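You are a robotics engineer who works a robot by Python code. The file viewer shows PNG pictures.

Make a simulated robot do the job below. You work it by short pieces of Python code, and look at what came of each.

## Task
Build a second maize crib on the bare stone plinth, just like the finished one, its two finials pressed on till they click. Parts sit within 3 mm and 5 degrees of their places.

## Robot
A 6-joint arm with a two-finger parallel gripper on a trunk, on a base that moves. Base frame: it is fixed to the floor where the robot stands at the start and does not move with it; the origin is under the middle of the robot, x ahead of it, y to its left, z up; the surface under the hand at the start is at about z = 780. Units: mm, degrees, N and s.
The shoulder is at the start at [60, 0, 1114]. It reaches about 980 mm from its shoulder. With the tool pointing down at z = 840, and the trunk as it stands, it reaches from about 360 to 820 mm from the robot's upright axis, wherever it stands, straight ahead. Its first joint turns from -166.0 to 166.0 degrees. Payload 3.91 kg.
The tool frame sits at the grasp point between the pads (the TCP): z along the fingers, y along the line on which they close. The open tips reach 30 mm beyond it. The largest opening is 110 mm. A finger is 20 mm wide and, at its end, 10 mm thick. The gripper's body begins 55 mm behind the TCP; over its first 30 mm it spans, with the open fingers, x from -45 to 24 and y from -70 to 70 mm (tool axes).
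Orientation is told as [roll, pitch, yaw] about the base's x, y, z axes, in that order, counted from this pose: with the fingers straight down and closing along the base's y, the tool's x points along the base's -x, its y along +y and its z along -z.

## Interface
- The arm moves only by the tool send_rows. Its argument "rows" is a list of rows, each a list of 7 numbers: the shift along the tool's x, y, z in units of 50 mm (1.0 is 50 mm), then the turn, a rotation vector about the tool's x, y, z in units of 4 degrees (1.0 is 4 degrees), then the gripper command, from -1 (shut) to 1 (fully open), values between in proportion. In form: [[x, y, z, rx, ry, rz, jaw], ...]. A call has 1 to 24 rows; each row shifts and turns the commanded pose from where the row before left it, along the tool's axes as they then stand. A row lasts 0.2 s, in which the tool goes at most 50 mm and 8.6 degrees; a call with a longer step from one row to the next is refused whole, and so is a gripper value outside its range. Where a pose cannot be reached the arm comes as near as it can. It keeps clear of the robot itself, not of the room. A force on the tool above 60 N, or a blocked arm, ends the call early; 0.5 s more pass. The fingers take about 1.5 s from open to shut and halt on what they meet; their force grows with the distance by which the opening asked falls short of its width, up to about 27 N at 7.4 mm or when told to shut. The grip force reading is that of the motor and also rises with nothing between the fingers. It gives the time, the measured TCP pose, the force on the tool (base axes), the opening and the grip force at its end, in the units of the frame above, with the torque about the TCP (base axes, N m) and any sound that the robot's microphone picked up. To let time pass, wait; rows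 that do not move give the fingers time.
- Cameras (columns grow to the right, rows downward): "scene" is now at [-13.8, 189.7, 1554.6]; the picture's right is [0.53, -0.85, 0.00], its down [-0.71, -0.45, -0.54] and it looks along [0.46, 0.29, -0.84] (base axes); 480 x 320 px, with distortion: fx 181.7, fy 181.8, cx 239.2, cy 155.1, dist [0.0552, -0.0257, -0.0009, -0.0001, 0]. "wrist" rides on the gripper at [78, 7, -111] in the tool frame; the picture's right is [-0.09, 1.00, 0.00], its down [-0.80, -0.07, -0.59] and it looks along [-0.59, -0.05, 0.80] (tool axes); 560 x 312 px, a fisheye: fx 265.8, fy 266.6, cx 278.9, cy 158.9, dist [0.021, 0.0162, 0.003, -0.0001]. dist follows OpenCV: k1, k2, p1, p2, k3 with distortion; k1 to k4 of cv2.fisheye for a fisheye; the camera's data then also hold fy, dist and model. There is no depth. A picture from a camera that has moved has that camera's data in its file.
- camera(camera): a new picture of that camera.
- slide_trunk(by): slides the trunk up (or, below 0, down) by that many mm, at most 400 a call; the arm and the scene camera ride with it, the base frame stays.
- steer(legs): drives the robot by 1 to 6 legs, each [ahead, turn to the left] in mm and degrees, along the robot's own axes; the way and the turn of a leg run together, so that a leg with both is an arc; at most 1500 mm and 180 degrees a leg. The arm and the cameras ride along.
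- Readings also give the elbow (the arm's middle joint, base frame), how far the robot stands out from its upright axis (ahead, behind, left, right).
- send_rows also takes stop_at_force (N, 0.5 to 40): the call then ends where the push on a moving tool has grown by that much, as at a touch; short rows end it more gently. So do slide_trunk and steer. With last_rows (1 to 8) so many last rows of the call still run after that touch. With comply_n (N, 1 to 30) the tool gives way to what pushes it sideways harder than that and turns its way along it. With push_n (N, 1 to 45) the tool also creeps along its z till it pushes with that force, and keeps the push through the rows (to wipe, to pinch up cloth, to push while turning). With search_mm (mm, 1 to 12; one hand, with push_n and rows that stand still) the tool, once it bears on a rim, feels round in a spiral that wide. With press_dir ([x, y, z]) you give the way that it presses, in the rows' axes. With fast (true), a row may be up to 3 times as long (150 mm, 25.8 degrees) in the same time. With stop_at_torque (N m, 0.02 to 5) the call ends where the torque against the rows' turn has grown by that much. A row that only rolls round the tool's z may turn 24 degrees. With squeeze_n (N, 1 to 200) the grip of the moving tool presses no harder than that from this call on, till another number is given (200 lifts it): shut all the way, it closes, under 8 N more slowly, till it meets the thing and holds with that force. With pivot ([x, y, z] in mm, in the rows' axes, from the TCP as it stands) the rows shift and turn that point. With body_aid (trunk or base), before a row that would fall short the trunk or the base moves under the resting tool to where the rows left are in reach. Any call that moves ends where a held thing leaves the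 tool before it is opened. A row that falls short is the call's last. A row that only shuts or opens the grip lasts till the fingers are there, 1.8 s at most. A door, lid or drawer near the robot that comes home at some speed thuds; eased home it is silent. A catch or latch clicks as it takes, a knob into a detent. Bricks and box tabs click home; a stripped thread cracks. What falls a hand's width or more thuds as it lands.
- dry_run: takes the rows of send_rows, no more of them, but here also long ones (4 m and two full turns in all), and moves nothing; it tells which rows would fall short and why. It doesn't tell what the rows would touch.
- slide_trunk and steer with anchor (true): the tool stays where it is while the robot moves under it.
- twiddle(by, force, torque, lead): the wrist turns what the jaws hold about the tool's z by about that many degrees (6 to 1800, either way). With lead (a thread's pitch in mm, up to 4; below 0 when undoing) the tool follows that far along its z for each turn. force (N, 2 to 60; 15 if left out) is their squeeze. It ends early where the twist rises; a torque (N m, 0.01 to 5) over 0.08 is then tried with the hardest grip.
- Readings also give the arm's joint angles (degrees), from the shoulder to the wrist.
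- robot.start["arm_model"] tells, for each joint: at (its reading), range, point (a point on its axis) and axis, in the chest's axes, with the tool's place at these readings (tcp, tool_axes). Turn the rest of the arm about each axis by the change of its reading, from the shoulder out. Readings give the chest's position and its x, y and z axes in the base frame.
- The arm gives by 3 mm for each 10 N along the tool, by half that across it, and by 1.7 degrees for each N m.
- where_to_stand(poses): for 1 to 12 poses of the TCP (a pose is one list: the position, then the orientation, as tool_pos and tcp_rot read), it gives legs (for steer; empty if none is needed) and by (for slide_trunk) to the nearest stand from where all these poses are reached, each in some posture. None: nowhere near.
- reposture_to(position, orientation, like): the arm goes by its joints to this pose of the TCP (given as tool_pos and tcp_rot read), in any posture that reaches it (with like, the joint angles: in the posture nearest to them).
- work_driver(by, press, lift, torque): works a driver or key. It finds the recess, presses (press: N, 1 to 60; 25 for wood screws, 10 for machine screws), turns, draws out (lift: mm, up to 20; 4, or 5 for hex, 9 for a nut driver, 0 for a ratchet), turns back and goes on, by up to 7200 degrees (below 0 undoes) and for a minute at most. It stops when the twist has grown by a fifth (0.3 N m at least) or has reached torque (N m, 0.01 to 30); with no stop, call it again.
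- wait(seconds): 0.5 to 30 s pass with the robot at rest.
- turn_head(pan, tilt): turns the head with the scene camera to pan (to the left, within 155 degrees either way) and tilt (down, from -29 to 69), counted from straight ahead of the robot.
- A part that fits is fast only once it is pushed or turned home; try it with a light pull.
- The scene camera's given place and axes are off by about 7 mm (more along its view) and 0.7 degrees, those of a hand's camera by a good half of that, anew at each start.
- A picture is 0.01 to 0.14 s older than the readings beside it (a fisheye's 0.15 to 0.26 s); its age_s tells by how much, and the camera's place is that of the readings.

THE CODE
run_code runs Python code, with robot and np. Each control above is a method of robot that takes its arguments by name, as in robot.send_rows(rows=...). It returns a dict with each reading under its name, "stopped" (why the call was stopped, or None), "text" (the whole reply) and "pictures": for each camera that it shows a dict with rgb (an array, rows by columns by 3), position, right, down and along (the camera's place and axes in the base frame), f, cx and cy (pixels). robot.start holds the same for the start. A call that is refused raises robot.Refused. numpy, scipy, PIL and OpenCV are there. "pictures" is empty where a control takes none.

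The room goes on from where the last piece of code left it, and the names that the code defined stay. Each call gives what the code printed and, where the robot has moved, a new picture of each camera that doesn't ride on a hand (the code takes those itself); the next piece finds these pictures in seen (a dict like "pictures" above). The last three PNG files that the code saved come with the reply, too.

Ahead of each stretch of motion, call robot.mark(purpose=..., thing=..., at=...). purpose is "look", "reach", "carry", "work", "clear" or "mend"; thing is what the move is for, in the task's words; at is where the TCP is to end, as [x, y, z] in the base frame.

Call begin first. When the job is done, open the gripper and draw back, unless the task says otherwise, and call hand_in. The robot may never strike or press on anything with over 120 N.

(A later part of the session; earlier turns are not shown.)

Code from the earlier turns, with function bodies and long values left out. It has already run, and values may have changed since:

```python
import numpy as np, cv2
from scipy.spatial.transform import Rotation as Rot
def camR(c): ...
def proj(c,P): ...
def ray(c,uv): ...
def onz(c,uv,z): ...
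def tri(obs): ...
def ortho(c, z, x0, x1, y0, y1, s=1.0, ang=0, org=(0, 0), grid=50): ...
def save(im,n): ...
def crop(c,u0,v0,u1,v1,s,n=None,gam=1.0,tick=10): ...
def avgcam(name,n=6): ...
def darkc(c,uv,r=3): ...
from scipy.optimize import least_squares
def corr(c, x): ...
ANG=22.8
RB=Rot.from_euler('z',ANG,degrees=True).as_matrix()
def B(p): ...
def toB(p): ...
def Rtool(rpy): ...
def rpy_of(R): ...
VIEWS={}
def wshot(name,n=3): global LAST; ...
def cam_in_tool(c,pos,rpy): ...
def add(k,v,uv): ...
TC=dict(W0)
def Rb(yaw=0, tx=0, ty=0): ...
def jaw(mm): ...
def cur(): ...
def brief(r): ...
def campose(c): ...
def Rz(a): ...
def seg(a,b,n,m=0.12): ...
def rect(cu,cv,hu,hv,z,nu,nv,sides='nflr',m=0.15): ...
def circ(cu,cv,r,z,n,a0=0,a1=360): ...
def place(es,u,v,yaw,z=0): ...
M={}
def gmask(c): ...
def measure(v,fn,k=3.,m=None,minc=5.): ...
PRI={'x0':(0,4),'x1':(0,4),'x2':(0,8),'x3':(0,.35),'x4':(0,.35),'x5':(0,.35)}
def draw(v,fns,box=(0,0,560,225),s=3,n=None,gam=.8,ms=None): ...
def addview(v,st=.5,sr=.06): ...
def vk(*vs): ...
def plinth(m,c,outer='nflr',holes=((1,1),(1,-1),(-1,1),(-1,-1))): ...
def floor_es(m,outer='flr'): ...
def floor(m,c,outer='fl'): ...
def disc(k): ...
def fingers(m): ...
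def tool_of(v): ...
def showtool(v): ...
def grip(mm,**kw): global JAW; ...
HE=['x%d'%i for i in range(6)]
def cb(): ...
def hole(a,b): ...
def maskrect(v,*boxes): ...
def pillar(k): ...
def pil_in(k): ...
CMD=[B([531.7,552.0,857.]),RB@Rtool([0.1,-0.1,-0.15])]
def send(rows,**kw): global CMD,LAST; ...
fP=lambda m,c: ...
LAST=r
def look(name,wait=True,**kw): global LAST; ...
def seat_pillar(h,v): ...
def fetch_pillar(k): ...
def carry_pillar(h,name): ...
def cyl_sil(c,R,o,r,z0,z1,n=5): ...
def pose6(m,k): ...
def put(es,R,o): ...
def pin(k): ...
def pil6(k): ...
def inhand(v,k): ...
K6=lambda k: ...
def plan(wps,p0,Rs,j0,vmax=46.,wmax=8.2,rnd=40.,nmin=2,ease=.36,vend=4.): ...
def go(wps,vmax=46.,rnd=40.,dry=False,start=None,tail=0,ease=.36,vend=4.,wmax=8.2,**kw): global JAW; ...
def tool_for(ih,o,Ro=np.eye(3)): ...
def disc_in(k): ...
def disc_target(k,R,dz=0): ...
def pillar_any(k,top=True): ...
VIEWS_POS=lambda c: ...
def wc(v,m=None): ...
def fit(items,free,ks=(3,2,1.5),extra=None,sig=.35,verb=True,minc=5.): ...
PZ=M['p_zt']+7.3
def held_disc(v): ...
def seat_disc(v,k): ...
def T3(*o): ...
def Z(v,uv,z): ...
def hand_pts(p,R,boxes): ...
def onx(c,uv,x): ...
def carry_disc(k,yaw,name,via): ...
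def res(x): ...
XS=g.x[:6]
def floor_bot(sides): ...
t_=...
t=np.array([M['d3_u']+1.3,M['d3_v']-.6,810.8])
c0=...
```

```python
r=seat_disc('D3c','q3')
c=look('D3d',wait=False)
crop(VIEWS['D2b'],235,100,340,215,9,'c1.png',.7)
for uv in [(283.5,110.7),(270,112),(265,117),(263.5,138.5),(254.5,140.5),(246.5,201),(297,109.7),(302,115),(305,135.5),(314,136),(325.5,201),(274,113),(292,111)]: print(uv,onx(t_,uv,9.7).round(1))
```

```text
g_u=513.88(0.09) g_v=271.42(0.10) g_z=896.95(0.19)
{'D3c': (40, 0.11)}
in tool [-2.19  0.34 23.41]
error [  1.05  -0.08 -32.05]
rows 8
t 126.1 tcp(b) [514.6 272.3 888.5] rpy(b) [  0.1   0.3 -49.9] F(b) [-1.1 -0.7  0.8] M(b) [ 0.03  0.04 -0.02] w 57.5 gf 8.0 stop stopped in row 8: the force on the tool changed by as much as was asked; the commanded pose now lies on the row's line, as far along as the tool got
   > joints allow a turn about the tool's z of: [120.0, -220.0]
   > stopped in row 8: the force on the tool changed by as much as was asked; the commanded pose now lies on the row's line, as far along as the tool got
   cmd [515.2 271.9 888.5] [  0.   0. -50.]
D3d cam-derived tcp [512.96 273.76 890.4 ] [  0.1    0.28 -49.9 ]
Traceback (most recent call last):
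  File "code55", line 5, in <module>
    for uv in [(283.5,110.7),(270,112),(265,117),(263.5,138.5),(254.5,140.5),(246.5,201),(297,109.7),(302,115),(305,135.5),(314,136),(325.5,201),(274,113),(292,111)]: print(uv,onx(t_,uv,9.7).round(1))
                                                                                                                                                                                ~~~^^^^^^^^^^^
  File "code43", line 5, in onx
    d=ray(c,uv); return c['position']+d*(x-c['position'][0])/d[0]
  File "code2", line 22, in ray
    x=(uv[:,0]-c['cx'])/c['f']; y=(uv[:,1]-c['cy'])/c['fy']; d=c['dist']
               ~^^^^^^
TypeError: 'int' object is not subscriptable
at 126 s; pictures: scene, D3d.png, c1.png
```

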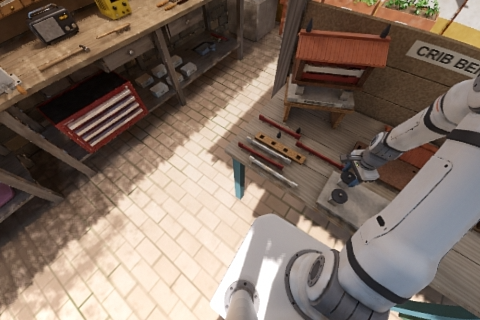

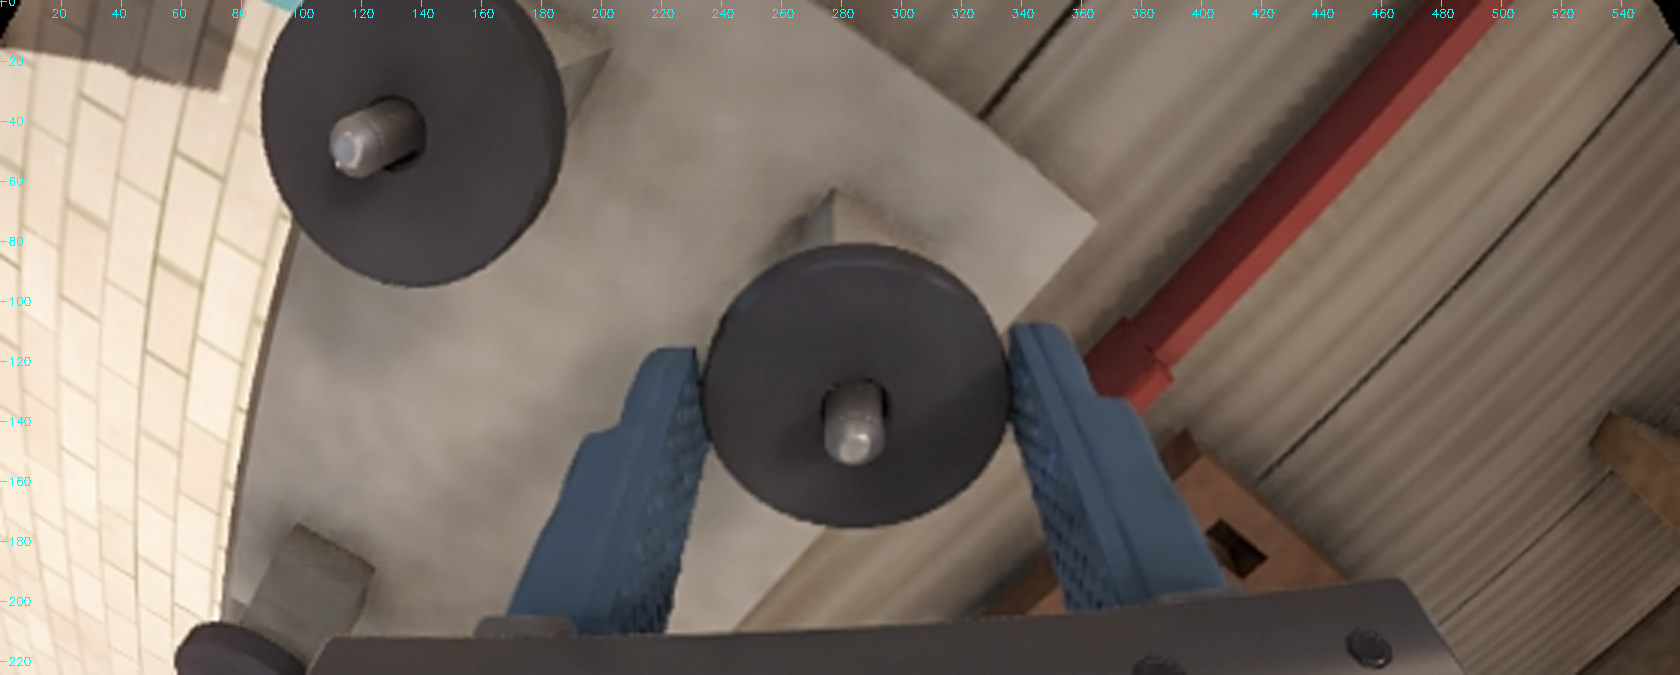

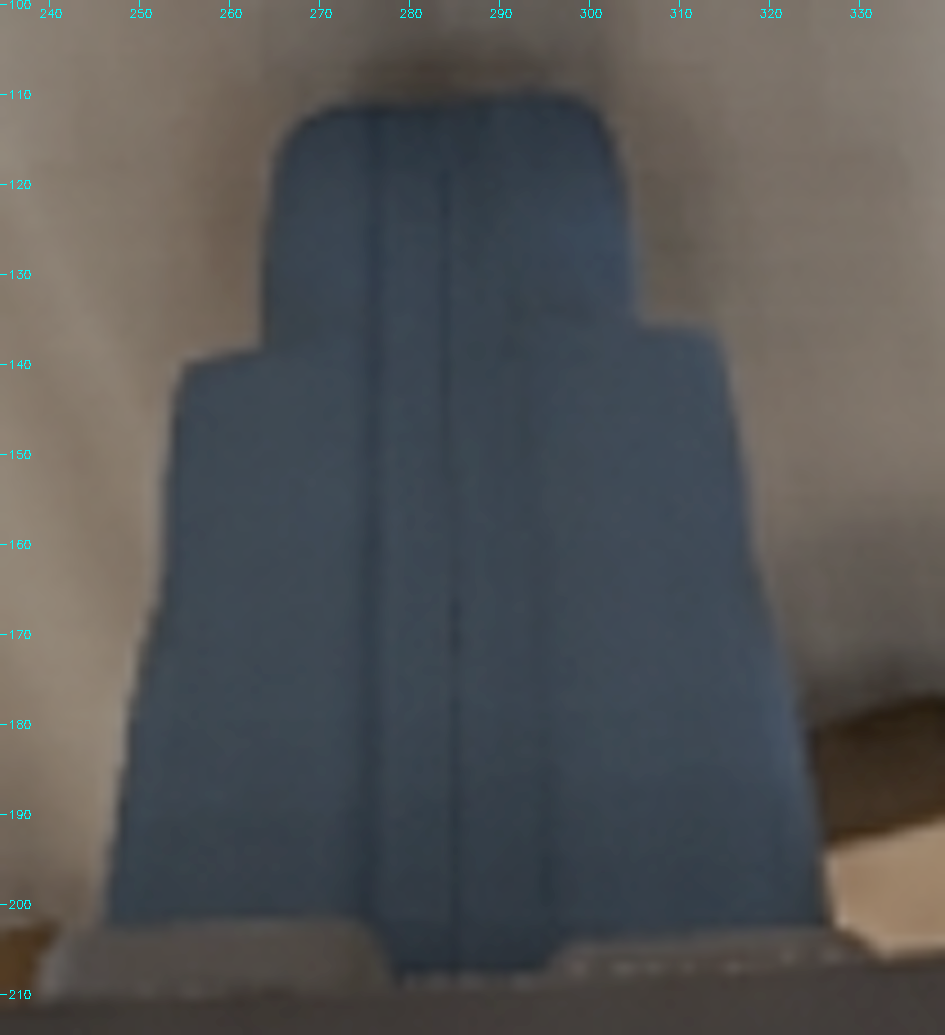

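```python
TCF=corr(TC,np.array([M[k] for k in HE]))
for uv in [(283.5,110.7),(270,112),(265,117),(263.5,138.5),(254.5,140.5),(246.5,201),(297,109.7),(302,115),(305,135.5),(314,136),(325.5,201),(238.5,210)]: print(uv,onx(TCF,uv,9.7).round(1))
def Rs(th,roll=0):
    # tool pointing along +u, pitched th below level, camera side (tool x) toward +v
    z=np.array([np.cos(np.radians(th)),0,-np.sin(np.radians(th))]); x=np.array([0,1.,0]); y=np.cross(z,x)
    return RB@np.stack([x,y,z],1)
print(RB.T@Rs(23), RB.T@Rb(-90))
def tcp_for_tip(th,u,v,z,w=110):
    # TCP for the lower finger's outer tip corner at (u,v,z)
    R=RB.T@Rs(th); return np.array([u,v,z])-R@[0,-(w/2+10),30]
TH=23
G=tcp_for_tip(TH,636,151,781); print(G)
c0=cb()
W_=[([c0[0],c0[1],950],),([560,175,985],Rs(60),110),(G+[-22,0,50],Rs(TH)),(G+[-22,0,9],),(G,)]
go(W_,dry=True)
ho=toB(B([467.5-75+12,171.5+8,873])-Rs(0)@[0,0,30])
for dz in(0,45):
    print(robot.where_to_stand(poses=[list(B(ho+[-30,0,0]))+list(rpy_of(Rs(0))),list(B(ho+[0,0,dz]))+list(rpy_of(Rs(0)))])['text'])
```

```text
(283.5, 110.7) [ 9.7  0.4 29.6]
(270, 112) [ 9.7 -7.1 29.2]
(265, 117) [ 9.7 -9.5 23.5]
(263.5, 138.5) [ 9.7 -9.2  1.8]
(254.5, 140.5) [  9.7 -13.3   0.6]
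(246.5, 201) [  9.7 -13.1 -38.2]
(297, 109.7) [ 9.7  7.8 29.8]
(302, 115) [ 9.7 10.1 23. ]
(305, 135.5) [ 9.7 10.   2.1]
(314, 136) [ 9.7 14.1  1.2]
(325.5, 201) [  9.7  13.7 -40.3]
(238.5, 210) [  9.7 -15.4 -42.3]
[[ 6.39145898e-19  3.90731128e-01  9.20504853e-01]
 [ 1.00000000e+00 -6.98385343e-18 -3.01098832e-17]
 [ 0.00000000e+00  9.20504853e-01 -3.90731128e-01]] [[-2.64428332e-16  1.00000000e+00  0.00000000e+00]
 [ 1.00000000e+00  2.60845036e-16  0.00000000e+00]
 [ 0.00000000e+00  0.00000000e+00 -1.00000000e+00]]
[633.78237775 151.         852.55474933]
would fall short: row 9 (row 9: the arm can't take that pose from this posture; short by 14.0 mm and 6.0 degrees; another posture of the arm reaches the last pose; with body_aid the robot looks for a place from which the rows are in reach)
legs: [[0.0, -90.0], [-150.0, 0.0], [0.0, 90.0]]
by: 0.0
legs: [[0.0, -90.0], [-150.0, 0.0], [0.0, 90.0]]
by: 0.0
at 126 s; pictures: scene
```

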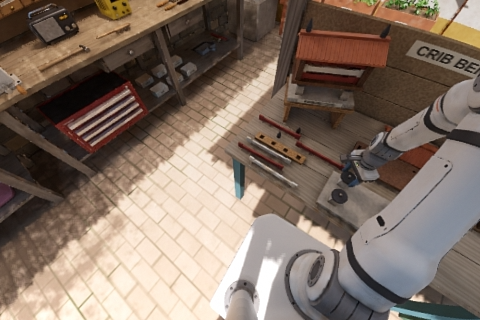

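```python
AM=robot.start['arm_model']; AT=np.array(AM['at']); AP=np.array(AM['point']); AX=np.array(AM['axis']); RNG=np.array(AM['range'])
def chest(): return np.array(LAST['chest position']),np.array(LAST['chest axes']).T
def fk(q,ch=None,pts=False):
    R=np.eye(3); t=np.zeros(3); o=[]
    for i in range(7):
        o.append(R@AP[i]+t)
        if i==2: continue
        Q=Rot.from_rotvec(AX[i]/np.linalg.norm(AX[i])*np.radians(q[i]-AT[i])).as_matrix()
        t=t+R@(AP[i]-Q@AP[i]); R=R@Q
    cp_,cR=ch if ch is not None else chest()
    p=cp_+cR@(R@np.array(AM['tcp'])+t); Rt=cR@R@np.array(AM['tool_axes']).T
    if pts: return [toB(cp_+cR@a) for a in o]
    return p,Rt
IDX=[0,1,3,4,5,6]
def ik(p,R,q0,ch=None):
    def f(x):
        q=np.zeros(7); q[IDX]=x; a,Q=fk(q,ch); return np.r_[a-p,np.degrees(Rot.from_matrix(Q@R.T).as_rotvec())*5,(x-np.array(q0)[IDX])*1e-3]
    s=least_squares(f,np.array(q0,float)[IDX]); q=np.zeros(7); q[IDX]=s.x; return q,np.abs(s.fun[:6]).max()
q_now=np.array(LAST['joint angles']); print(q_now,toB(fk(q_now)[0]),cb())
for nm,P,R in (('pre',G+[-22,0,50],Rs(TH)),('grasp',G,Rs(TH)),('level',[610,160,945],Rs(0))):
    q,e=ik(B(P),R,[20,30,0,120,0,-40,-90 if q_now[6]<0 else 90]); print(nm,q.round(1),round(e,2),[a.round(0) for a in fk(q,pts=True)[3::2]])
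cp0,cR0=chest()
for back in(100,130,160,190,220):
    for up in (0,):
        ch=(cp0-cR0[:,0]*back+[0,0,up],cR0)
        for P in (ho,ho+[-30,0,0],ho+[0,0,60]):
            q,e=ik(B(P),Rs(0),[20,30,0,130,0,-70,90],ch); print(back,up,q.round(1),round(e,2),'wrist-S',(fk(q,ch,True)[5]-fk(q,ch,True)[1]).round(0))
```

```text
[  2.3  33.8   0.  124.9   0.8  21.4  51.9] [515.29890265 272.29159066 890.17411417] [515.2225371  271.90871391 888.5       ]
pre [ 21.9  48.1   0.  134.3 -16.5 -69.3  89.3] 0.0 [array([ 402.,  157., 1354.]), array([423., 151., 983.])]
grasp [ 20.9  56.4   0.  127.5 -15.4 -70.8  88.9] 0.0 [array([ 433.,  154., 1304.]), array([445., 151., 933.])]
level [ 21.3  54.5   0.  134.8 -16.4 -98.9  87.4] 0.0 [array([ 426.,  154., 1316.]), array([405., 160., 945.])]
100 0 [  24.6   75.2    0.   144.9  -24.8 -127.3   74.3] 0.0 wrist-S [ 176.  -62. -242.]
100 0 [  28.2   78.6    0.   147.5  -31.6 -131.5   67.8] 0.0 wrist-S [ 146.  -62. -242.]
100 0 [  24.6   64.5    0.   152.1  -23.8 -124.2   76.1] 0.0 wrist-S [ 176.  -62. -182.]
130 0 [  21.2   72.4    0.   142.   -19.3 -122.9   79.2] 0.0 wrist-S [ 206.  -60. -242.]
130 0 [  23.8   75.3    0.   145.   -24.  -127.7   74.8] 0.0 wrist-S [ 176.  -60. -242.]
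130 0 [  21.2   61.7    0.   148.8  -18.6 -119.2   80.7] 0.0 wrist-S [ 206.  -60. -182.]
160 0 [  18.7   70.1    0.   138.8  -15.4 -118.1   82.6] 0.0 wrist-S [ 236.  -57. -242.]
160 0 [  20.6   72.5    0.   142.1  -18.6 -123.1   79.6] 0.0 wrist-S [ 206.  -57. -242.]
160 0 [  18.7   59.6    0.   145.2  -14.9 -114.1   83.8] 0.0 wrist-S [ 236.  -57. -182.]
190 0 [  16.6   68.4    0.   135.3  -12.6 -113.2   85. ] 0.0 wrist-S [ 266.  -54. -242.]
190 0 [  18.1   70.2    0.   138.9  -14.8 -118.3   82.9] 0.0 wrist-S [ 236.  -54. -242.]
190 0 [  16.6   58.     0.   141.4  -12.2 -109.1   85.9] 0.0 wrist-S [ 266.  -54. -182.]
220 0 [  15.    67.1    0.   131.6  -10.5 -108.4   86.7] 0.0 wrist-S [ 296.  -52. -242.]
220 0 [  16.1   68.4    0.   135.4  -12.  -113.3   85.2] 0.0 wrist-S [ 266.  -52. -242.]
220 0 [  15.    57.     0.   137.4  -10.2 -104.2   87.5] 0.0 wrist-S [ 296.  -52. -182.]
at 126 s; pictures: none, as the robot has not moved
```

```python
def boxpts(x0,x1,y0,y1,z0,z1,d=6):
    g=[np.linspace(a,b,max(2,int(abs(b-a)/d)+1)) for a,b in((x0,x1),(y0,y1),(z0,z1))]
    P=np.stack(np.meshgrid(*g,indexing='ij'),-1).reshape(-1,3)
    on=np.zeros(len(P),bool)
    for k in range(3): on|=(P[:,k]==g[k][0])|(P[:,k]==g[k][-1])
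    return P[on]
def hand_model(w):
    o={}
    o['tips']=np.vstack([boxpts(-10,10,s*w/2,s*(w/2+10),1,30,3) for s in(1,-1)])
    o['fingers']=np.vstack([boxpts(-10,10,s*w/2,s*(w/2+15),-55,1,4) for s in(1,-1)])
    o['body']=boxpts(-45,24,-56,56,-108,-55)
    o['cam']=np.vstack([boxpts(56,94,-16,22,-125,-88),boxpts(24,60,-15,15,-128,-100)])
    a=np.radians(np.arange(0,360,12)); 
    o['wrist']=np.vstack([np.stack([r_*np.cos(a),r_*np.sin(a),np.full_like(a,z)],1) for z,r_ in[(-110,42),(-125,42),(-140,42),(-155,44),(-170,55),(-185,60),(-205,62),(-225,60),(-245,48),(-260,25)]])
    return o
def dbox(c,h,yaw=0):
    c=np.array(c,float);h=np.array(h,float);R=Rz(yaw)
    def f(P):
        q=np.abs((P-c)@R)-h; return np.linalg.norm(np.maximum(q,0),axis=1)+np.minimum(q.max(1),0)
    return f
def dcyl(u,v,r_,z0,z1):
    def f(P):
        q=np.stack([np.hypot(P[:,0]-u,P[:,1]-v)-r_,np.abs(P[:,2]-(z0+z1)/2)-(z1-z0)/2],1); return np.linalg.norm(np.maximum(q,0),axis=1)+np.minimum(q.max(1),0)
    return f
OB={'table':dbox([700,200,760],[355,600,20]),'plinth':dbox([467.5,171.5,791.4],[90,150,11.4]),'floor':dbox([704.6,143.1,801],[75,150,8])}
for k in('q1','q2','q3','q4'):
    OB[k+'pil']=dbox([M[k+'_u'],M[k+'_v'],830],[16,16,27]); OB[k+'disc']=dcyl(M[k+'_u'],M[k+'_v'],29,857,865); OB[k+'pin']=dcyl(M[k+'_u'],M[k+'_v'],5,857,881)
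n_=np.array([.912,.41,0])
OB['stool']=dbox(np.array([745,531,918])+n_*100,[100,160,11],24.5); OB['cribbody']=dbox(np.array([745,531,1040])+n_*100,[90,152,112],24.5); OB['cribroof']=dbox(np.array([746,533,1170])+n_*95,[97,162,35],24)
def poses_of(rows,start=None):
    p,R=start or CMD; o=[]
    for w in rows:
        p=p+R@np.array(w[:3])*50; R=R@Rot.from_rotvec(np.radians(np.array(w[3:6])*4)).as_matrix(); o.append((p,R,(w[6]+1)*55))
    return o
def clear(poses,skip=(),lim=25,extra=None):
    best={}
    for i,(p,R,w) in enumerate(poses):
        hm=hand_model(w)
        if extra is not None: hm['held']=extra
        for n,P in hm.items():
            Q=toB(p+P@R.T)
            for k,f in OB.items():
                if k in skip: continue
                d=f(Q).min()
                if d<lim and d<best.get((n,k),(1e9,))[0]: best[(n,k)]=(round(float(d),1),i)
    print(sorted([(v,k) for k,v in best.items()]))
def jway(qa,qb,Pa,Pb,n=8,w0=None,w1=None):
    # waypoints (bench) along a joint-space line, with the model's offsets blended out
    ea=np.array(Pa)-toB(fk(qa)[0]); eb=np.array(Pb)-toB(fk(qb)[0]); o=[]
    for s in np.linspace(0,1,n+1)[1:]:
        p,R=fk(qa+(qb-qa)*s); o.append((toB(p)+ea*(1-s)+eb*s,Rot.from_matrix(R).as_matrix(),None if w0 is None else w0+(w1-w0)*s))
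    return o
Pa=np.array([c0[0],c0[1],945.]); Pb=G+[-24,0,62]
qa,_=ik(B(Pa),CMD[1],q_now); qb,_=ik(B(Pb),Rs(TH),[22,48,0,134,-16,-69,89])
JW=jway(qa,qb,Pa,Pb,8,72,110); JW[-1]=(Pb,Rs(TH),110)
for w in JW: print(w[0].round(0),rpy_of(RB.T@w[1]).round(0))
W_=[(Pa,)]+JW+[(G+[-22,0,11],)]
rows,_=plan([(B(w[0]),)+tuple(w[1:]) for w in W_],*CMD,72,rnd=20)
print(len(rows)); clear(poses_of(rows)[2:]); clear([(B(G),Rs(TH),110)])
print(robot.dry_run(rows=rows[:24])['text'])
```

```text
[539. 252. 925.] [  7.  -5. -55.]
[561. 233. 909.] [ 14.  -9. -61.]
[579. 215. 899.] [ 22. -11. -67.]
[594. 199. 894.] [ 31. -12. -73.]
[604. 185. 893.] [ 40. -11. -78.]
[611. 173. 896.] [ 50.  -9. -83.]
[613. 161. 903.] [ 58.  -5. -87.]
[610. 151. 915.] [ 67.   0. -90.]
19
[((4.7, 16), ('body', 'q1disc')), ((7.2, 16), ('fingers', 'plinth')), ((11.7, 16), ('tips', 'floor')), ((12.0, 16), ('tips', 'table')), ((17.7, 16), ('body', 'q1pil')), ((18.2, 16), ('cam', 'q3disc')), ((18.7, 16), ('fingers', 'table')), ((20.0, 1), ('tips', 'q3disc')), ((22.1, 16), ('cam', 'q3pin'))]
[((-1.0, 0), ('tips', 'floor')), ((1.0, 0), ('tips', 'table')), ((4.9, 0), ('body', 'q1disc')), ((5.6, 0), ('fingers', 'plinth')), ((7.7, 0), ('fingers', 'table')), ((12.5, 0), ('cam', 'q3disc')), ((16.4, 0), ('fingers', 'floor')), ((17.7, 0), ('body', 'q1pil')), ((18.1, 0), ('wrist', 'q1disc')), ((20.1, 0), ('body', 'plinth')), ((21.8, 0), ('cam', 'q3pin')), ((22.7, 0), ('cam', 'q3pil'))]
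every row is in reach
at 126 s; pictures: scene
```

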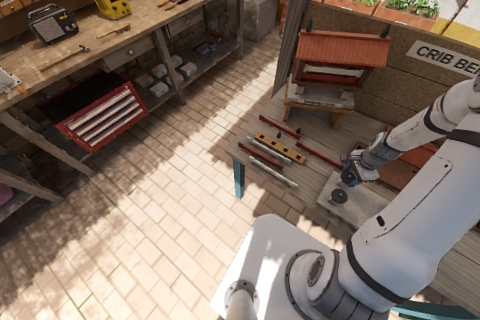

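```python
robot.mark(purpose='look',thing='room behind the robot, for carrying the floor board',at=list(LAST['tool_pos']))
r=robot.turn_head(pan=150,tilt=60); LAST=r
S=avgcam('scene',2); crop(S,0,0,480,320,2,'c1.png',1,tick=40)
save(ortho(corr(S,XS),0,-1100,400,-500,1000,.6,ang=ANG,grid=200),'c2.png')
```

```text
at 128 s; pictures: scene, c1.png, c2.png
```

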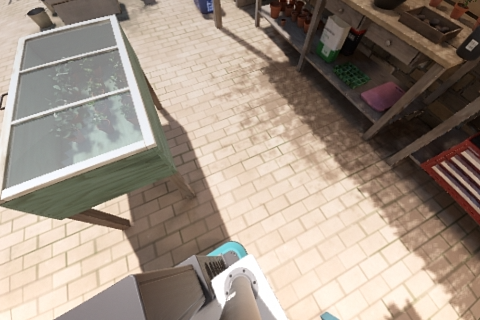

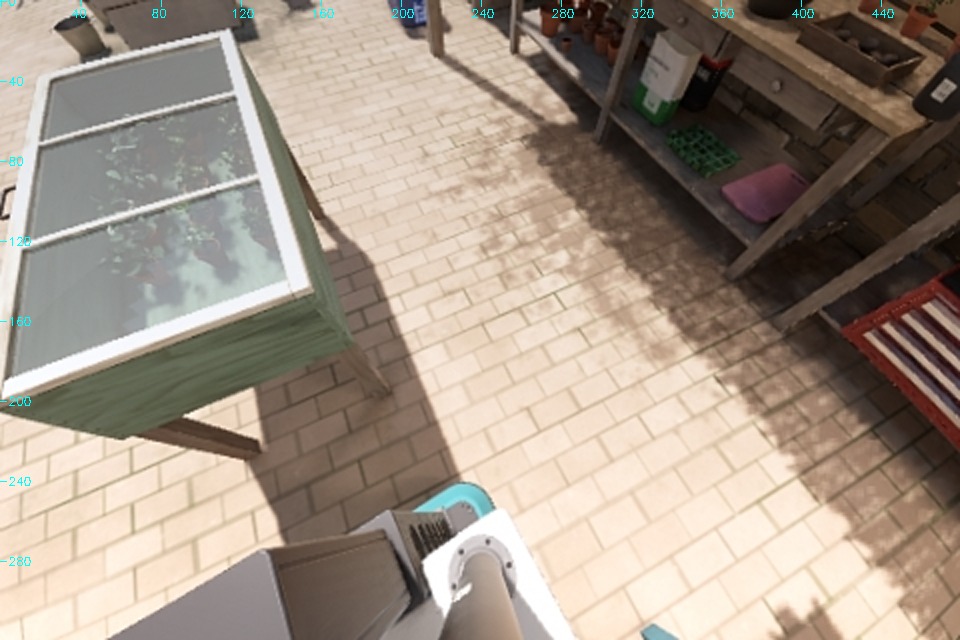

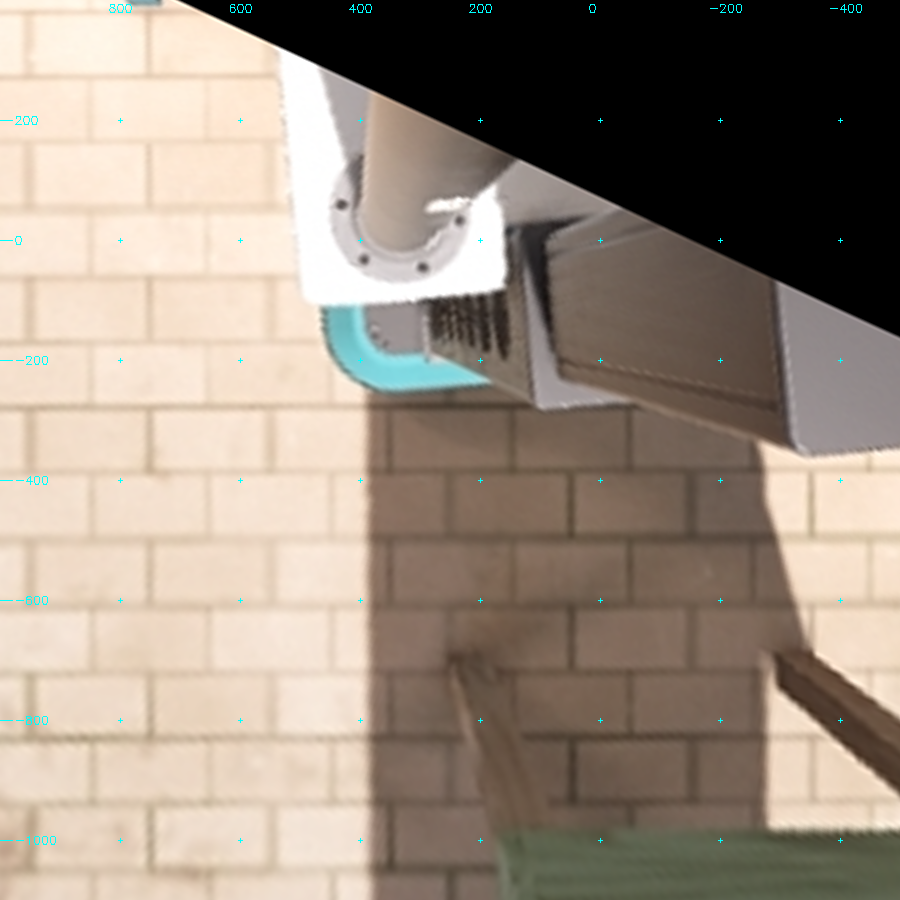

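```python
r=robot.turn_head(pan=-12,tilt=52); LAST=r
robot.mark(purpose='clear',thing='fourth disc',at=list(B(Pa)))
grip(72)
TH=22.5; G=tcp_for_tip(TH,636,152,781); Pb=G+[-24,0,62]
qb,_=ik(B(Pb),Rs(TH),qb); JW=jway(qa,qb,Pa,Pb,8,72,110); JW[-1]=(Pb,Rs(TH),110)
JW=[(w[0]+[0,0,10*np.sin(np.pi*(i+1)/8)],w[1],w[2]) for i,w in enumerate(JW)]
robot.mark(purpose='reach',thing='floor board',at=list(B(G)))
go([(Pa,)]+JW+[(G+[-22,0,14],)],rnd=20,vmax=40,wmax=7)
c=look('Fa'); print(LAST['joint angles'])
```

```text
t 131.9 tcp(b) [514.8 272.3 888.3] rpy(b) [  0.1   0.3 -49.9] F(b) [ 0.8 -0.2 -0.3] M(b) [-0.   -0.01  0.01] w 72.0 gf 0.0 stop None
   > mean force: [-0.56, 0.31, 0.17]
   > joints allow a turn about the tool's z of: [120.0, -220.0]
   cmd [515.2 271.9 888.5] [  0.   0. -50.]
rows 21
t 136.4 tcp(b) [610.4 152.9 866. ] rpy(b) [ 67.2   0.1 -90. ] F(b) [ 0.6 -0.6  1.1] M(b) [-0.02  0.01 -0.02] w 107.6 gf 0.1 stop None
   > joints allow a turn about the tool's z of: [80.0, -260.0]
   cmd [611.2 152.  866.5] [ 67.5   0.  -90. ]
mean force [-0.01  0.22  0.7 ] M [ 0.009 -0.004  0.02 ]
Fa cam-derived tcp [610.19 153.46 866.03] [ 67.3    0.19 -89.86]
[21.8, 54.2, 0.0, 132.0, -16.3, -73.3, 88.3]
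at 137 s; pictures: scene, Fa.png
```

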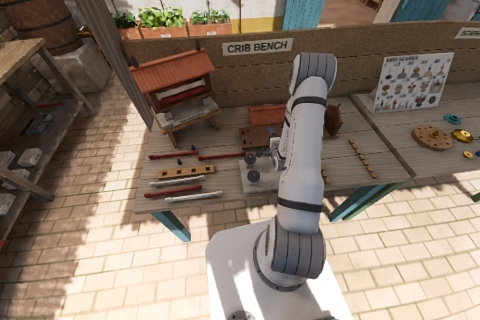

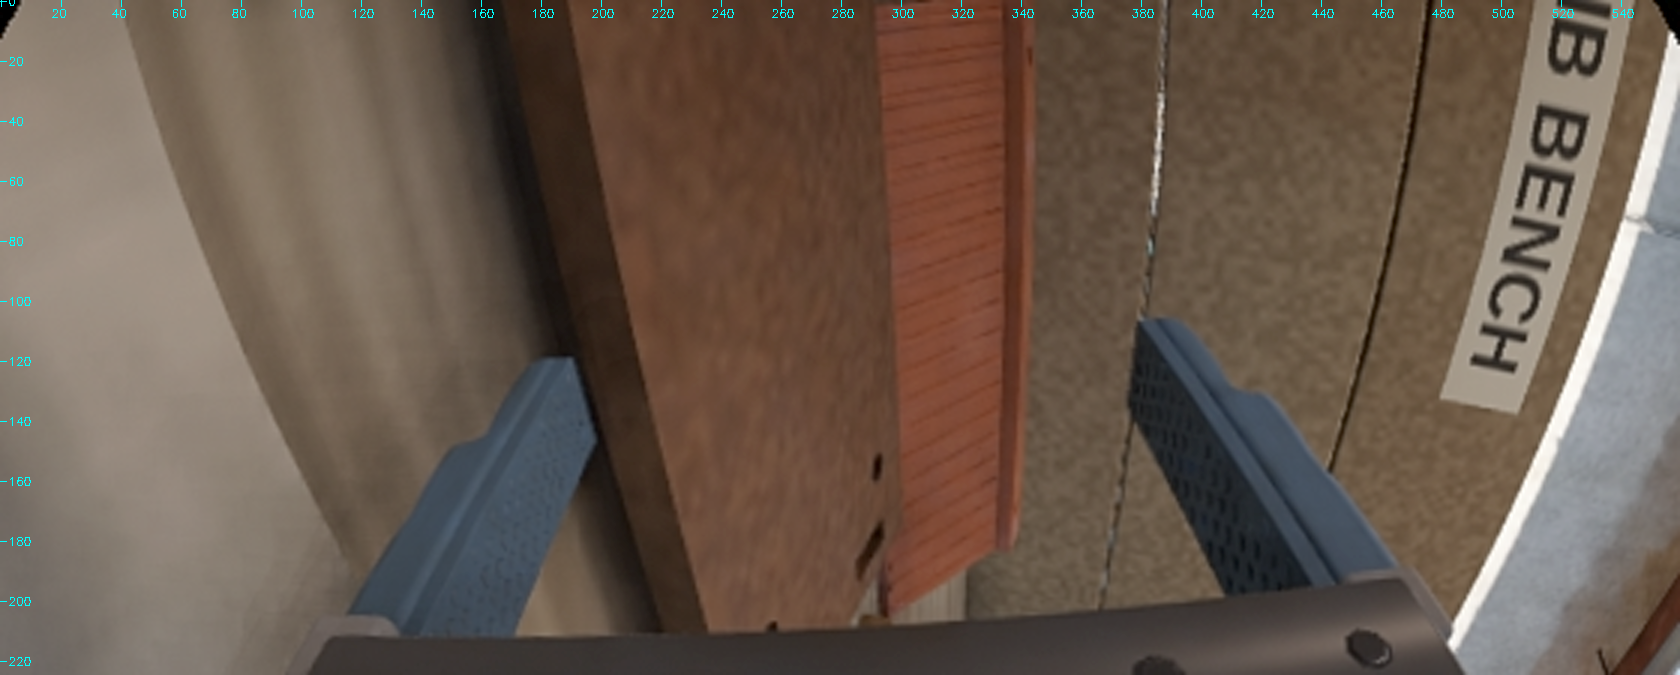

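```python
fl_top=lambda s:(lambda m,c:place(rect(0,0,m['fl_hu'],m['fl_hv'],0,14,30,s),m['fl_u'],m['fl_v'],m['fl_a'],m['fl_z']))
its=[('Fa',fl_top('nf')),('Fa',floor_bot('n')),('Fa',lambda m,c:plinth(m,c,'f',()))]
fit(its,vk('Fa')+['fl_t'],ks=(4,2,1.5),minc=2.5); showtool('Fa')
p,R=tool_of('Fa'); w=LAST['gripper_width']
print('outer tip',toB(p+R@[0,-(w/2+10),29.5]).round(1),'inner tip',toB(p+R@[0,-w/2,29.5]).round(1),'edge',M['fl_u']-M['fl_hu'],M['fl_z']-M['fl_t'])
draw('Fa',[i[1] for i in its],(100,0,340,215),5,'c1.png',gam=.45)
```

```text
fl_t=15.88(0.22)
{'Fa': (51, 0.11)}
Fa tool [608.91 153.42 865.41] [ 67.31   0.18 -89.87]
outer tip [611.5 153.7 795.2] inner tip [615.4 153.6 804.4] edge 629.8552399984354 793.1843546925634
at 137 s; pictures: c1.png
```

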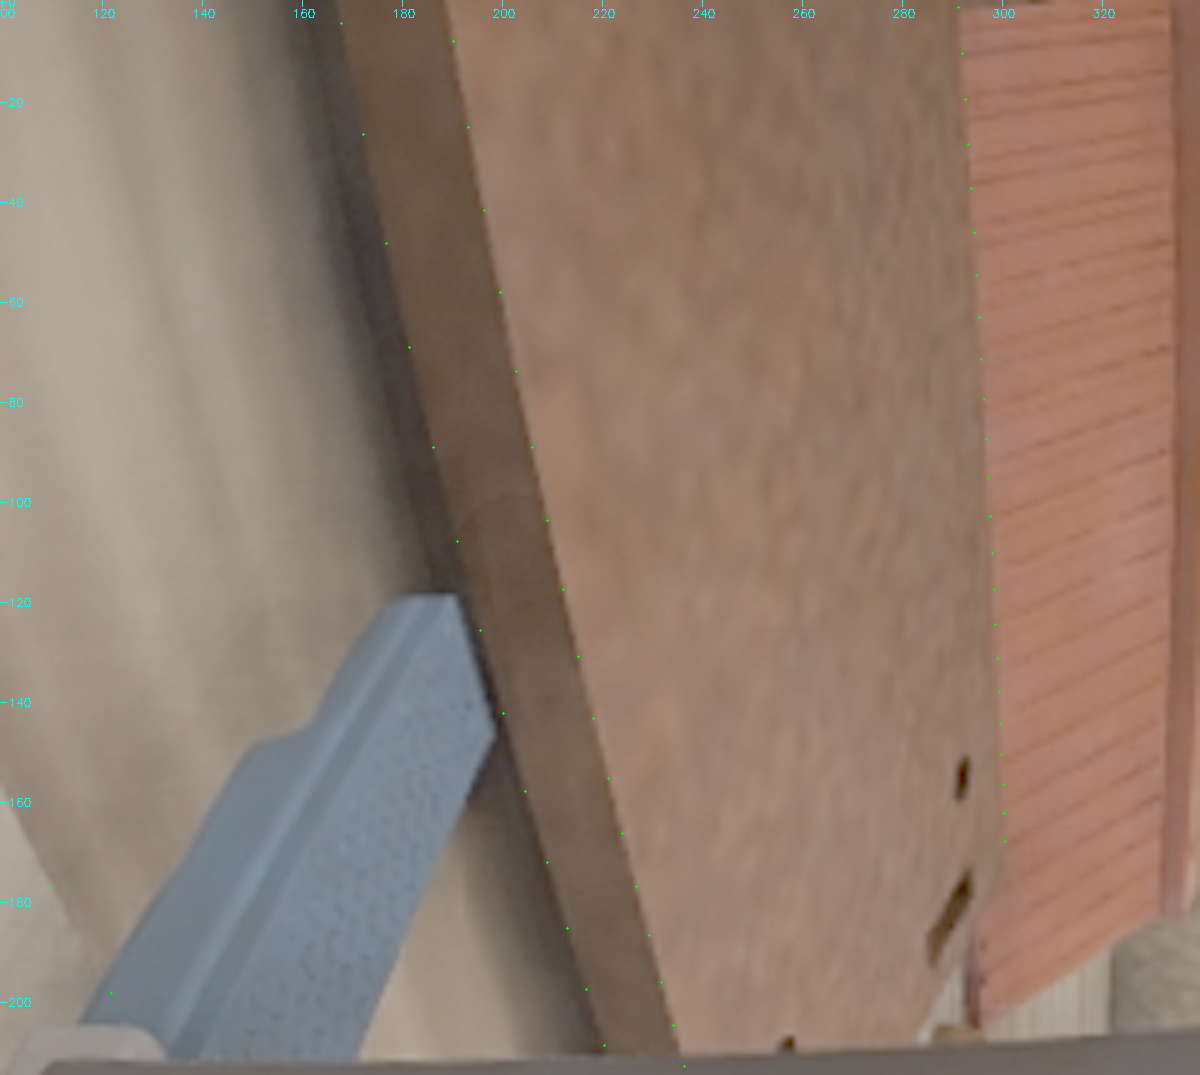

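```python
JAW=110
def floor_check(v,sides='nf'):
    its=[(v,fl_top(sides)),(v,floor_bot('n')),(v,lambda m,c:plinth(m,c,'f',()))]
    fit(its,vk(v),ks=(4,2,1.5),minc=2.5); showtool(v)
    p,R=tool_of(v); w=LAST['gripper_width']; it=toB(p+R@[0,-w/2,29.5]); d=RB.T@R[:,2]
    print('inner tip',it.round(1),'pad line at the edge',(it[2]+(629.9-it[0])*d[2]/d[0]).round(1),'(edge 793.2)')
go([(cb()+[8.6,-.8,-10.1],)],vmax=5,vend=3,stop_at_force=4)
c=look('Fb',gam=.6); floor_check('Fb')
```

```text
rows 4
t 138.1 tcp(b) [618.4 149.9 855.1] rpy(b) [ 67.2   0.1 -90. ] F(b) [-0.2 -0.8 -0.1] M(b) [ 0.01 -0.    0.01] w 107.6 gf 0.0 stop None
   > joints allow a turn about the tool's z of: [80.0, -260.0]
   cmd [619.8 151.2 856.4] [ 67.5   0.  -90. ]
mean force [ 0.12 -0.48  0.4 ] M [-0.018  0.008  0.   ]
Fb cam-derived tcp [618.39 151.6  854.23] [ 67.23   0.24 -89.92]
{'Fb': (51, 0.14)}
Fb tool [616.6  151.58 854.39] [ 67.3    0.2  -89.91]
inner tip [623.1 151.8 793.4] pad line at the edge 790.5 (edge 793.2)
at 139 s; pictures: scene, Fb.png
```

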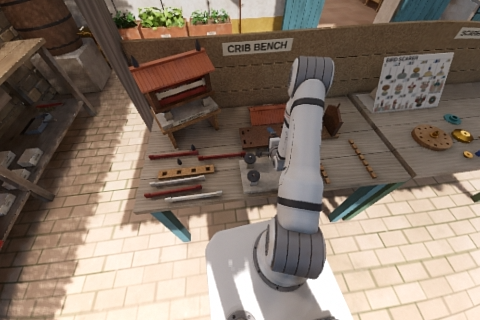

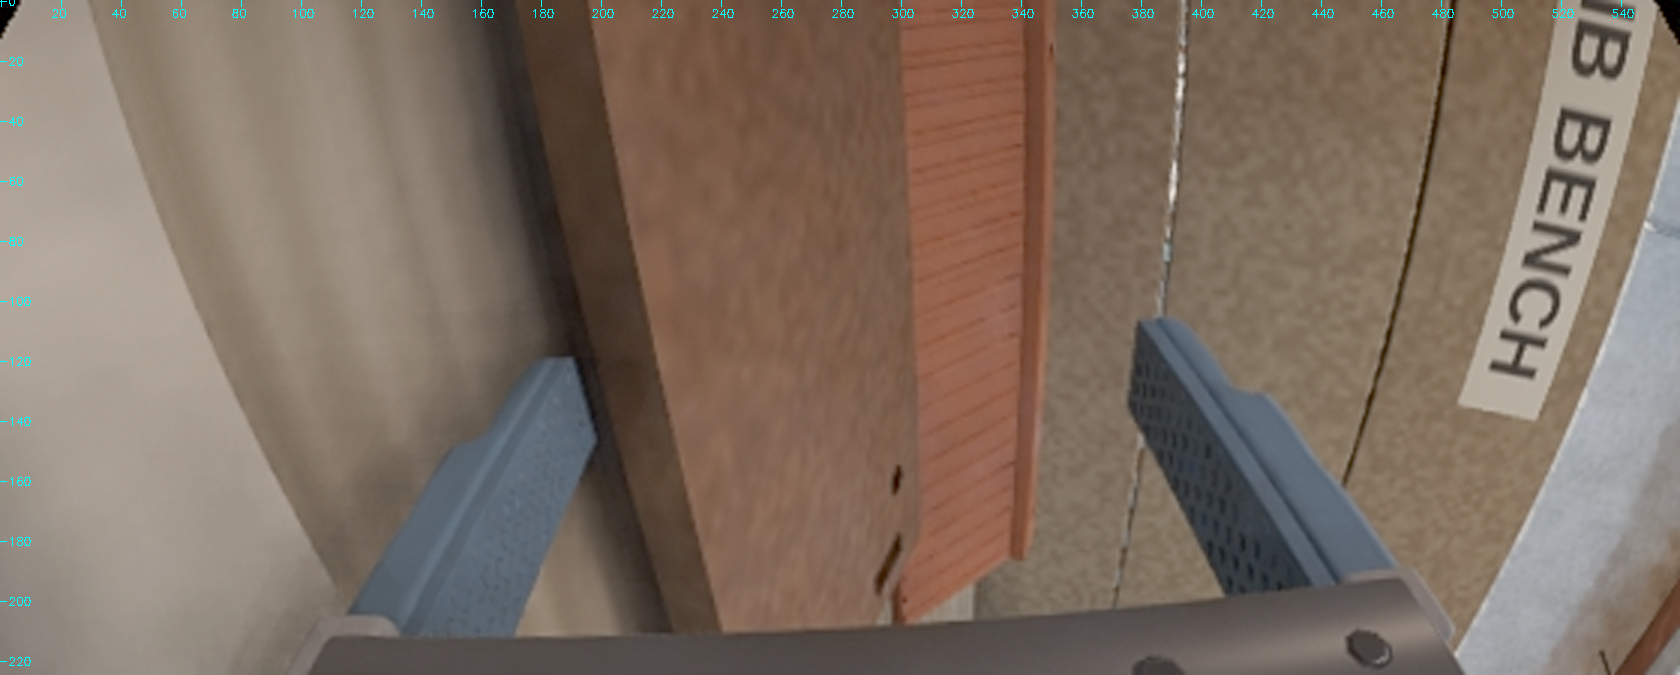

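```python
c0=cb()
go([(c0+[11,0,-4.2],),(c0+[24,0,-4.6],)],vmax=4,vend=3,rnd=3,stop_at_force=6)
c=look('Fc',gam=.6)
fit([('Fc',lambda m,c:plinth(m,c,'f',()))],vk('Fc'),ks=(4,2,1.5)); showtool('Fc')
p,R=tool_of('Fc'); print('inner tip',toB(p+R@[0,-LAST['gripper_width']/2,29.5]).round(1))
draw('Fc',[fl_top('nf'),floor_bot('n')],(100,0,340,215),5,'c1.png',gam=.45)
```

```text
rows 7
t 140.3 tcp(b) [641.7 151.7 851.1] rpy(b) [ 67.1   0.1 -90. ] F(b) [-1.1  0.7 -0.6] M(b) [-0.03  0.08 -0.02] w 107.6 gf 0.9 stop None
   > joints allow a turn about the tool's z of: [80.0, -260.0]
   cmd [643.8 151.2 851.8] [ 67.5   0.  -90. ]
mean force [-1.7   0.61 -1.8 ] M [-0.017  0.062  0.04 ]
Fc cam-derived tcp [641.96 152.89 851.37] [ 67.26   0.25 -89.92]
code40:44: RuntimeWarning: divide by zero encountered in scalar divide
  dx=-np.linalg.solve(A,g); dx*=min(1,8/np.abs(dx).max())
{}
Fc tool [641.96 152.89 851.37] [ 67.26   0.25 -89.92]
inner tip [648.4 153.2 790.3]
at 141 s; pictures: scene, Fc.png, c1.png
```

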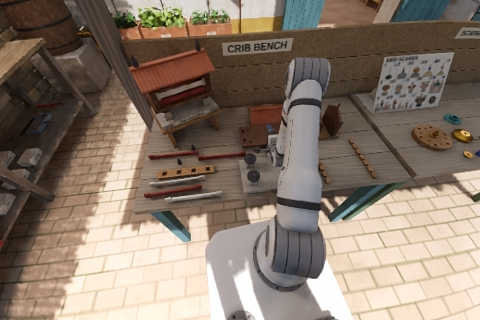

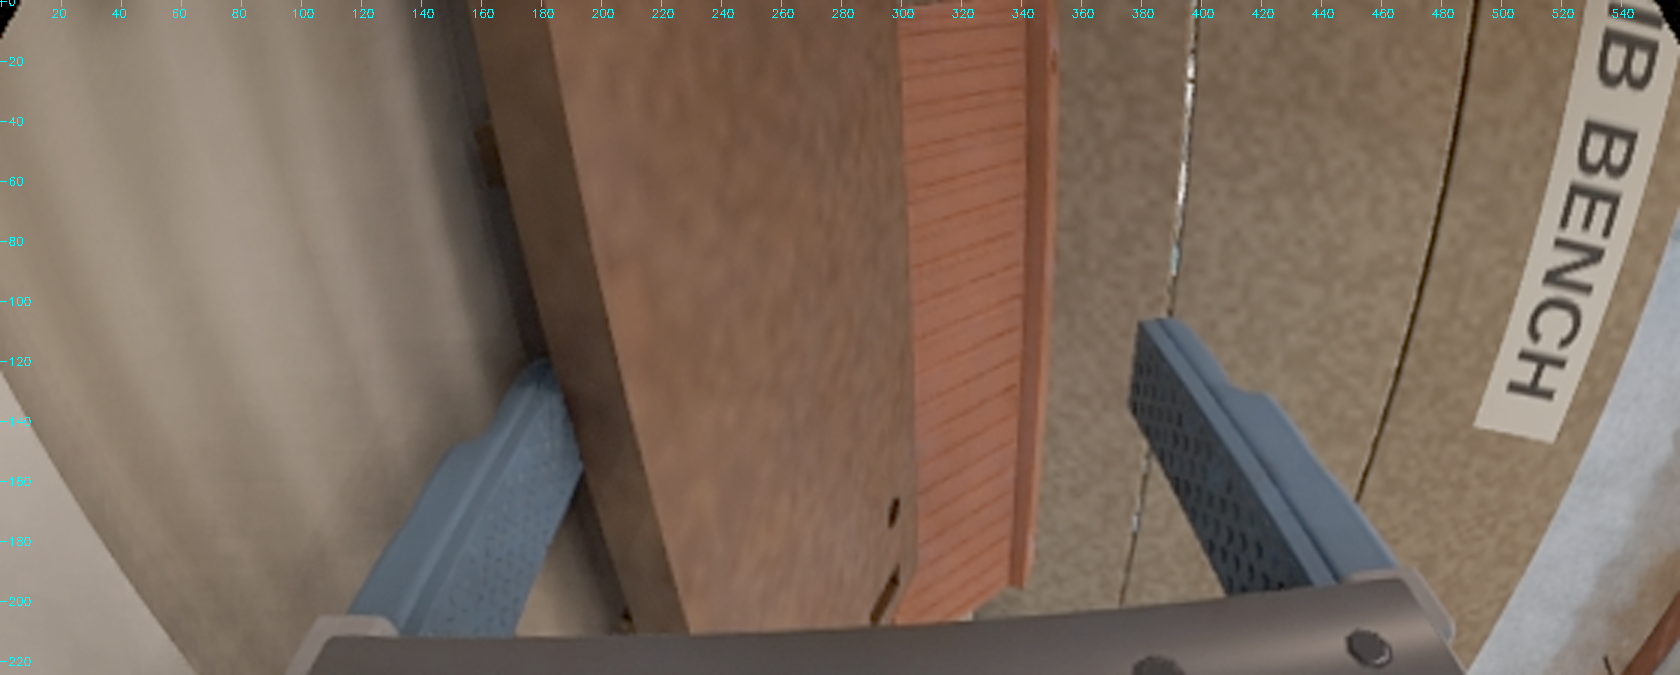

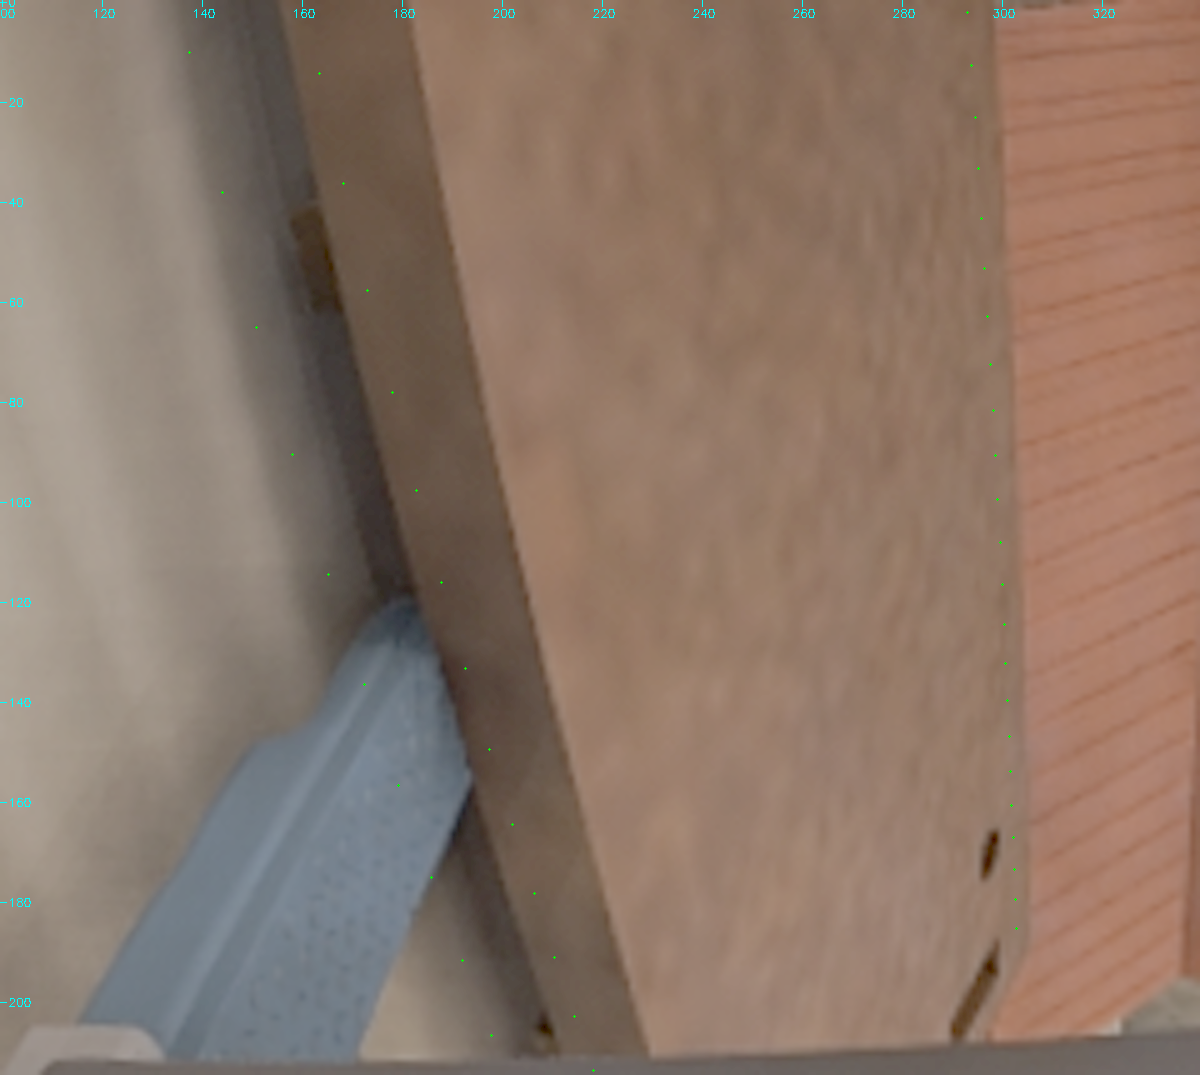

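```python
def fl6(k,top='nf',bot='n',holes=False,ends=False):
    def fn(m,c):
        R,o=pose6(m,k); es=rect(0,0,m['fl_hu'],m['fl_hv'],0,14,30,top)+rect(0,0,m['fl_hu'],m['fl_hv'],-m['fl_t'],14,30,bot)
        if holes: es+=floor_es(m,'')
        return put(es,R,o)
    return fn
for i in range(6): M['Fc.%d'%i]=M['Fb.%d'%i]*.5
M.update(F_u=M['fl_u']+10,F_v=M['fl_v'],F_z=M['fl_z'],F_rx=0,F_ry=0,F_a=0.1); PRI['F_z']=(M['fl_z']+.2,.3)
fit([('Fc',fl6('F'))],['F_u','F_z','F_a','F_ry'],ks=(5,3,1.5),minc=2.5)
p,R=tool_of('Fc'); Ro,o=pose6(M,'F'); e=o+Ro@[-M['fl_hu'],8,-M['fl_t']]; print('edge',e.round(1),'in tool',(R.T@(B(e)-p)).round(1))
print('batten',Z('Fc',(157.5,42),780),Z('Fc',(162,62),780),Z('Fc',(206.5,205),780))
for ph in (22.5,30,36,42,48):
    e_=np.array([787-150*np.cos(np.radians(ph)),151,780+150*np.sin(np.radians(ph))])
    for d in (8,36):
        P=e_-RB.T@Rs(ph)@[0,-10,30-d]
        q,er=ik(B(P),Rs(ph),LAST['joint angles']); print(ph,d,P.round(0),q.round(0))
```

```text
F_u=714.79(0.39) F_z=809.57(0.25) F_a=-0.52(0.11) F_ry=-0.33(0.11)
{'Fc': (48, 0.18)}
edge [640.2 151.8 793.3] in tool [ -1.3 -54.   21.7]
batten [647.9 208.9 780. ] [647.6 197.5 780. ] [648.2  88.6 780. ]
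22.5 8 [632. 151. 855.] [ 21.  56.   0. 128. -15. -72.  89.]
22.5 36 [658. 151. 844.] [ 20.  58.   0. 123. -15. -69.  90.]
30 8 [643. 151. 875.] [ 20.  50.   0. 127. -15. -57.  91.]
30 36 [667. 151. 861.] [ 19.  52.   0. 123. -15. -55.  91.]
36 8 [654. 151. 889.] [ 19.  45.   0. 125. -16. -45.  93.]
36 36 [676. 151. 873.] [ 19.  49.   0. 121. -16. -44.  93.]
42 8 [666. 151. 903.] [ 18.  42.   0. 122. -18. -33.  97.]
42 36 [687. 151. 884.] [ 18.  46.   0. 118. -18. -32.  97.]
48 8 [679. 151. 915.] [ 18.  40.   0. 118. -24. -21. 103.]
48 36 [698. 151. 894.] [ 17.  44.   0. 114. -23. -21. 102.]
at 141 s; pictures: none, as the robot has not moved
```

```python
robot.mark(purpose='work',thing='floor board: tip up its near edge for a deep grip',at=list(B([698,151,890])))
R=CMD[1]; st=R.T@B([-1,0,1.2])/50
rows=[[0,0,0,0,0,0,jaw(w)] for w in(96,83,70)]+[[*map(float,st),0,0,0,jaw(w)] for w in(57,44,32,22)]+[[0,0,0,0,0,0,jaw(22)]]
JAW=22; send(rows,squeeze_n=200)
c=look('Fd',gam=.6)
```

```text
t 143.7 tcp(b) [638.8 150.  856.9] rpy(b) [ 67.2   0.  -90. ] F(b) [ 0.5 -1.6 -1.6] M(b) [-0.02  0.04  0.  ] w 22.3 gf 0.6 stop None
   > joints allow a turn about the tool's z of: [80.0, -260.0]
   cmd [639.8 151.2 856.6] [ 67.5   0.  -90. ]
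mean force [ 0.48  0.12 -2.2 ] M [0.021 0.024 0.02 ]
Fd cam-derived tcp [638.33 151.44 855.2 ] [ 67.37   0.23 -89.9 ]
at 144 s; pictures: scene, Fd.png
```

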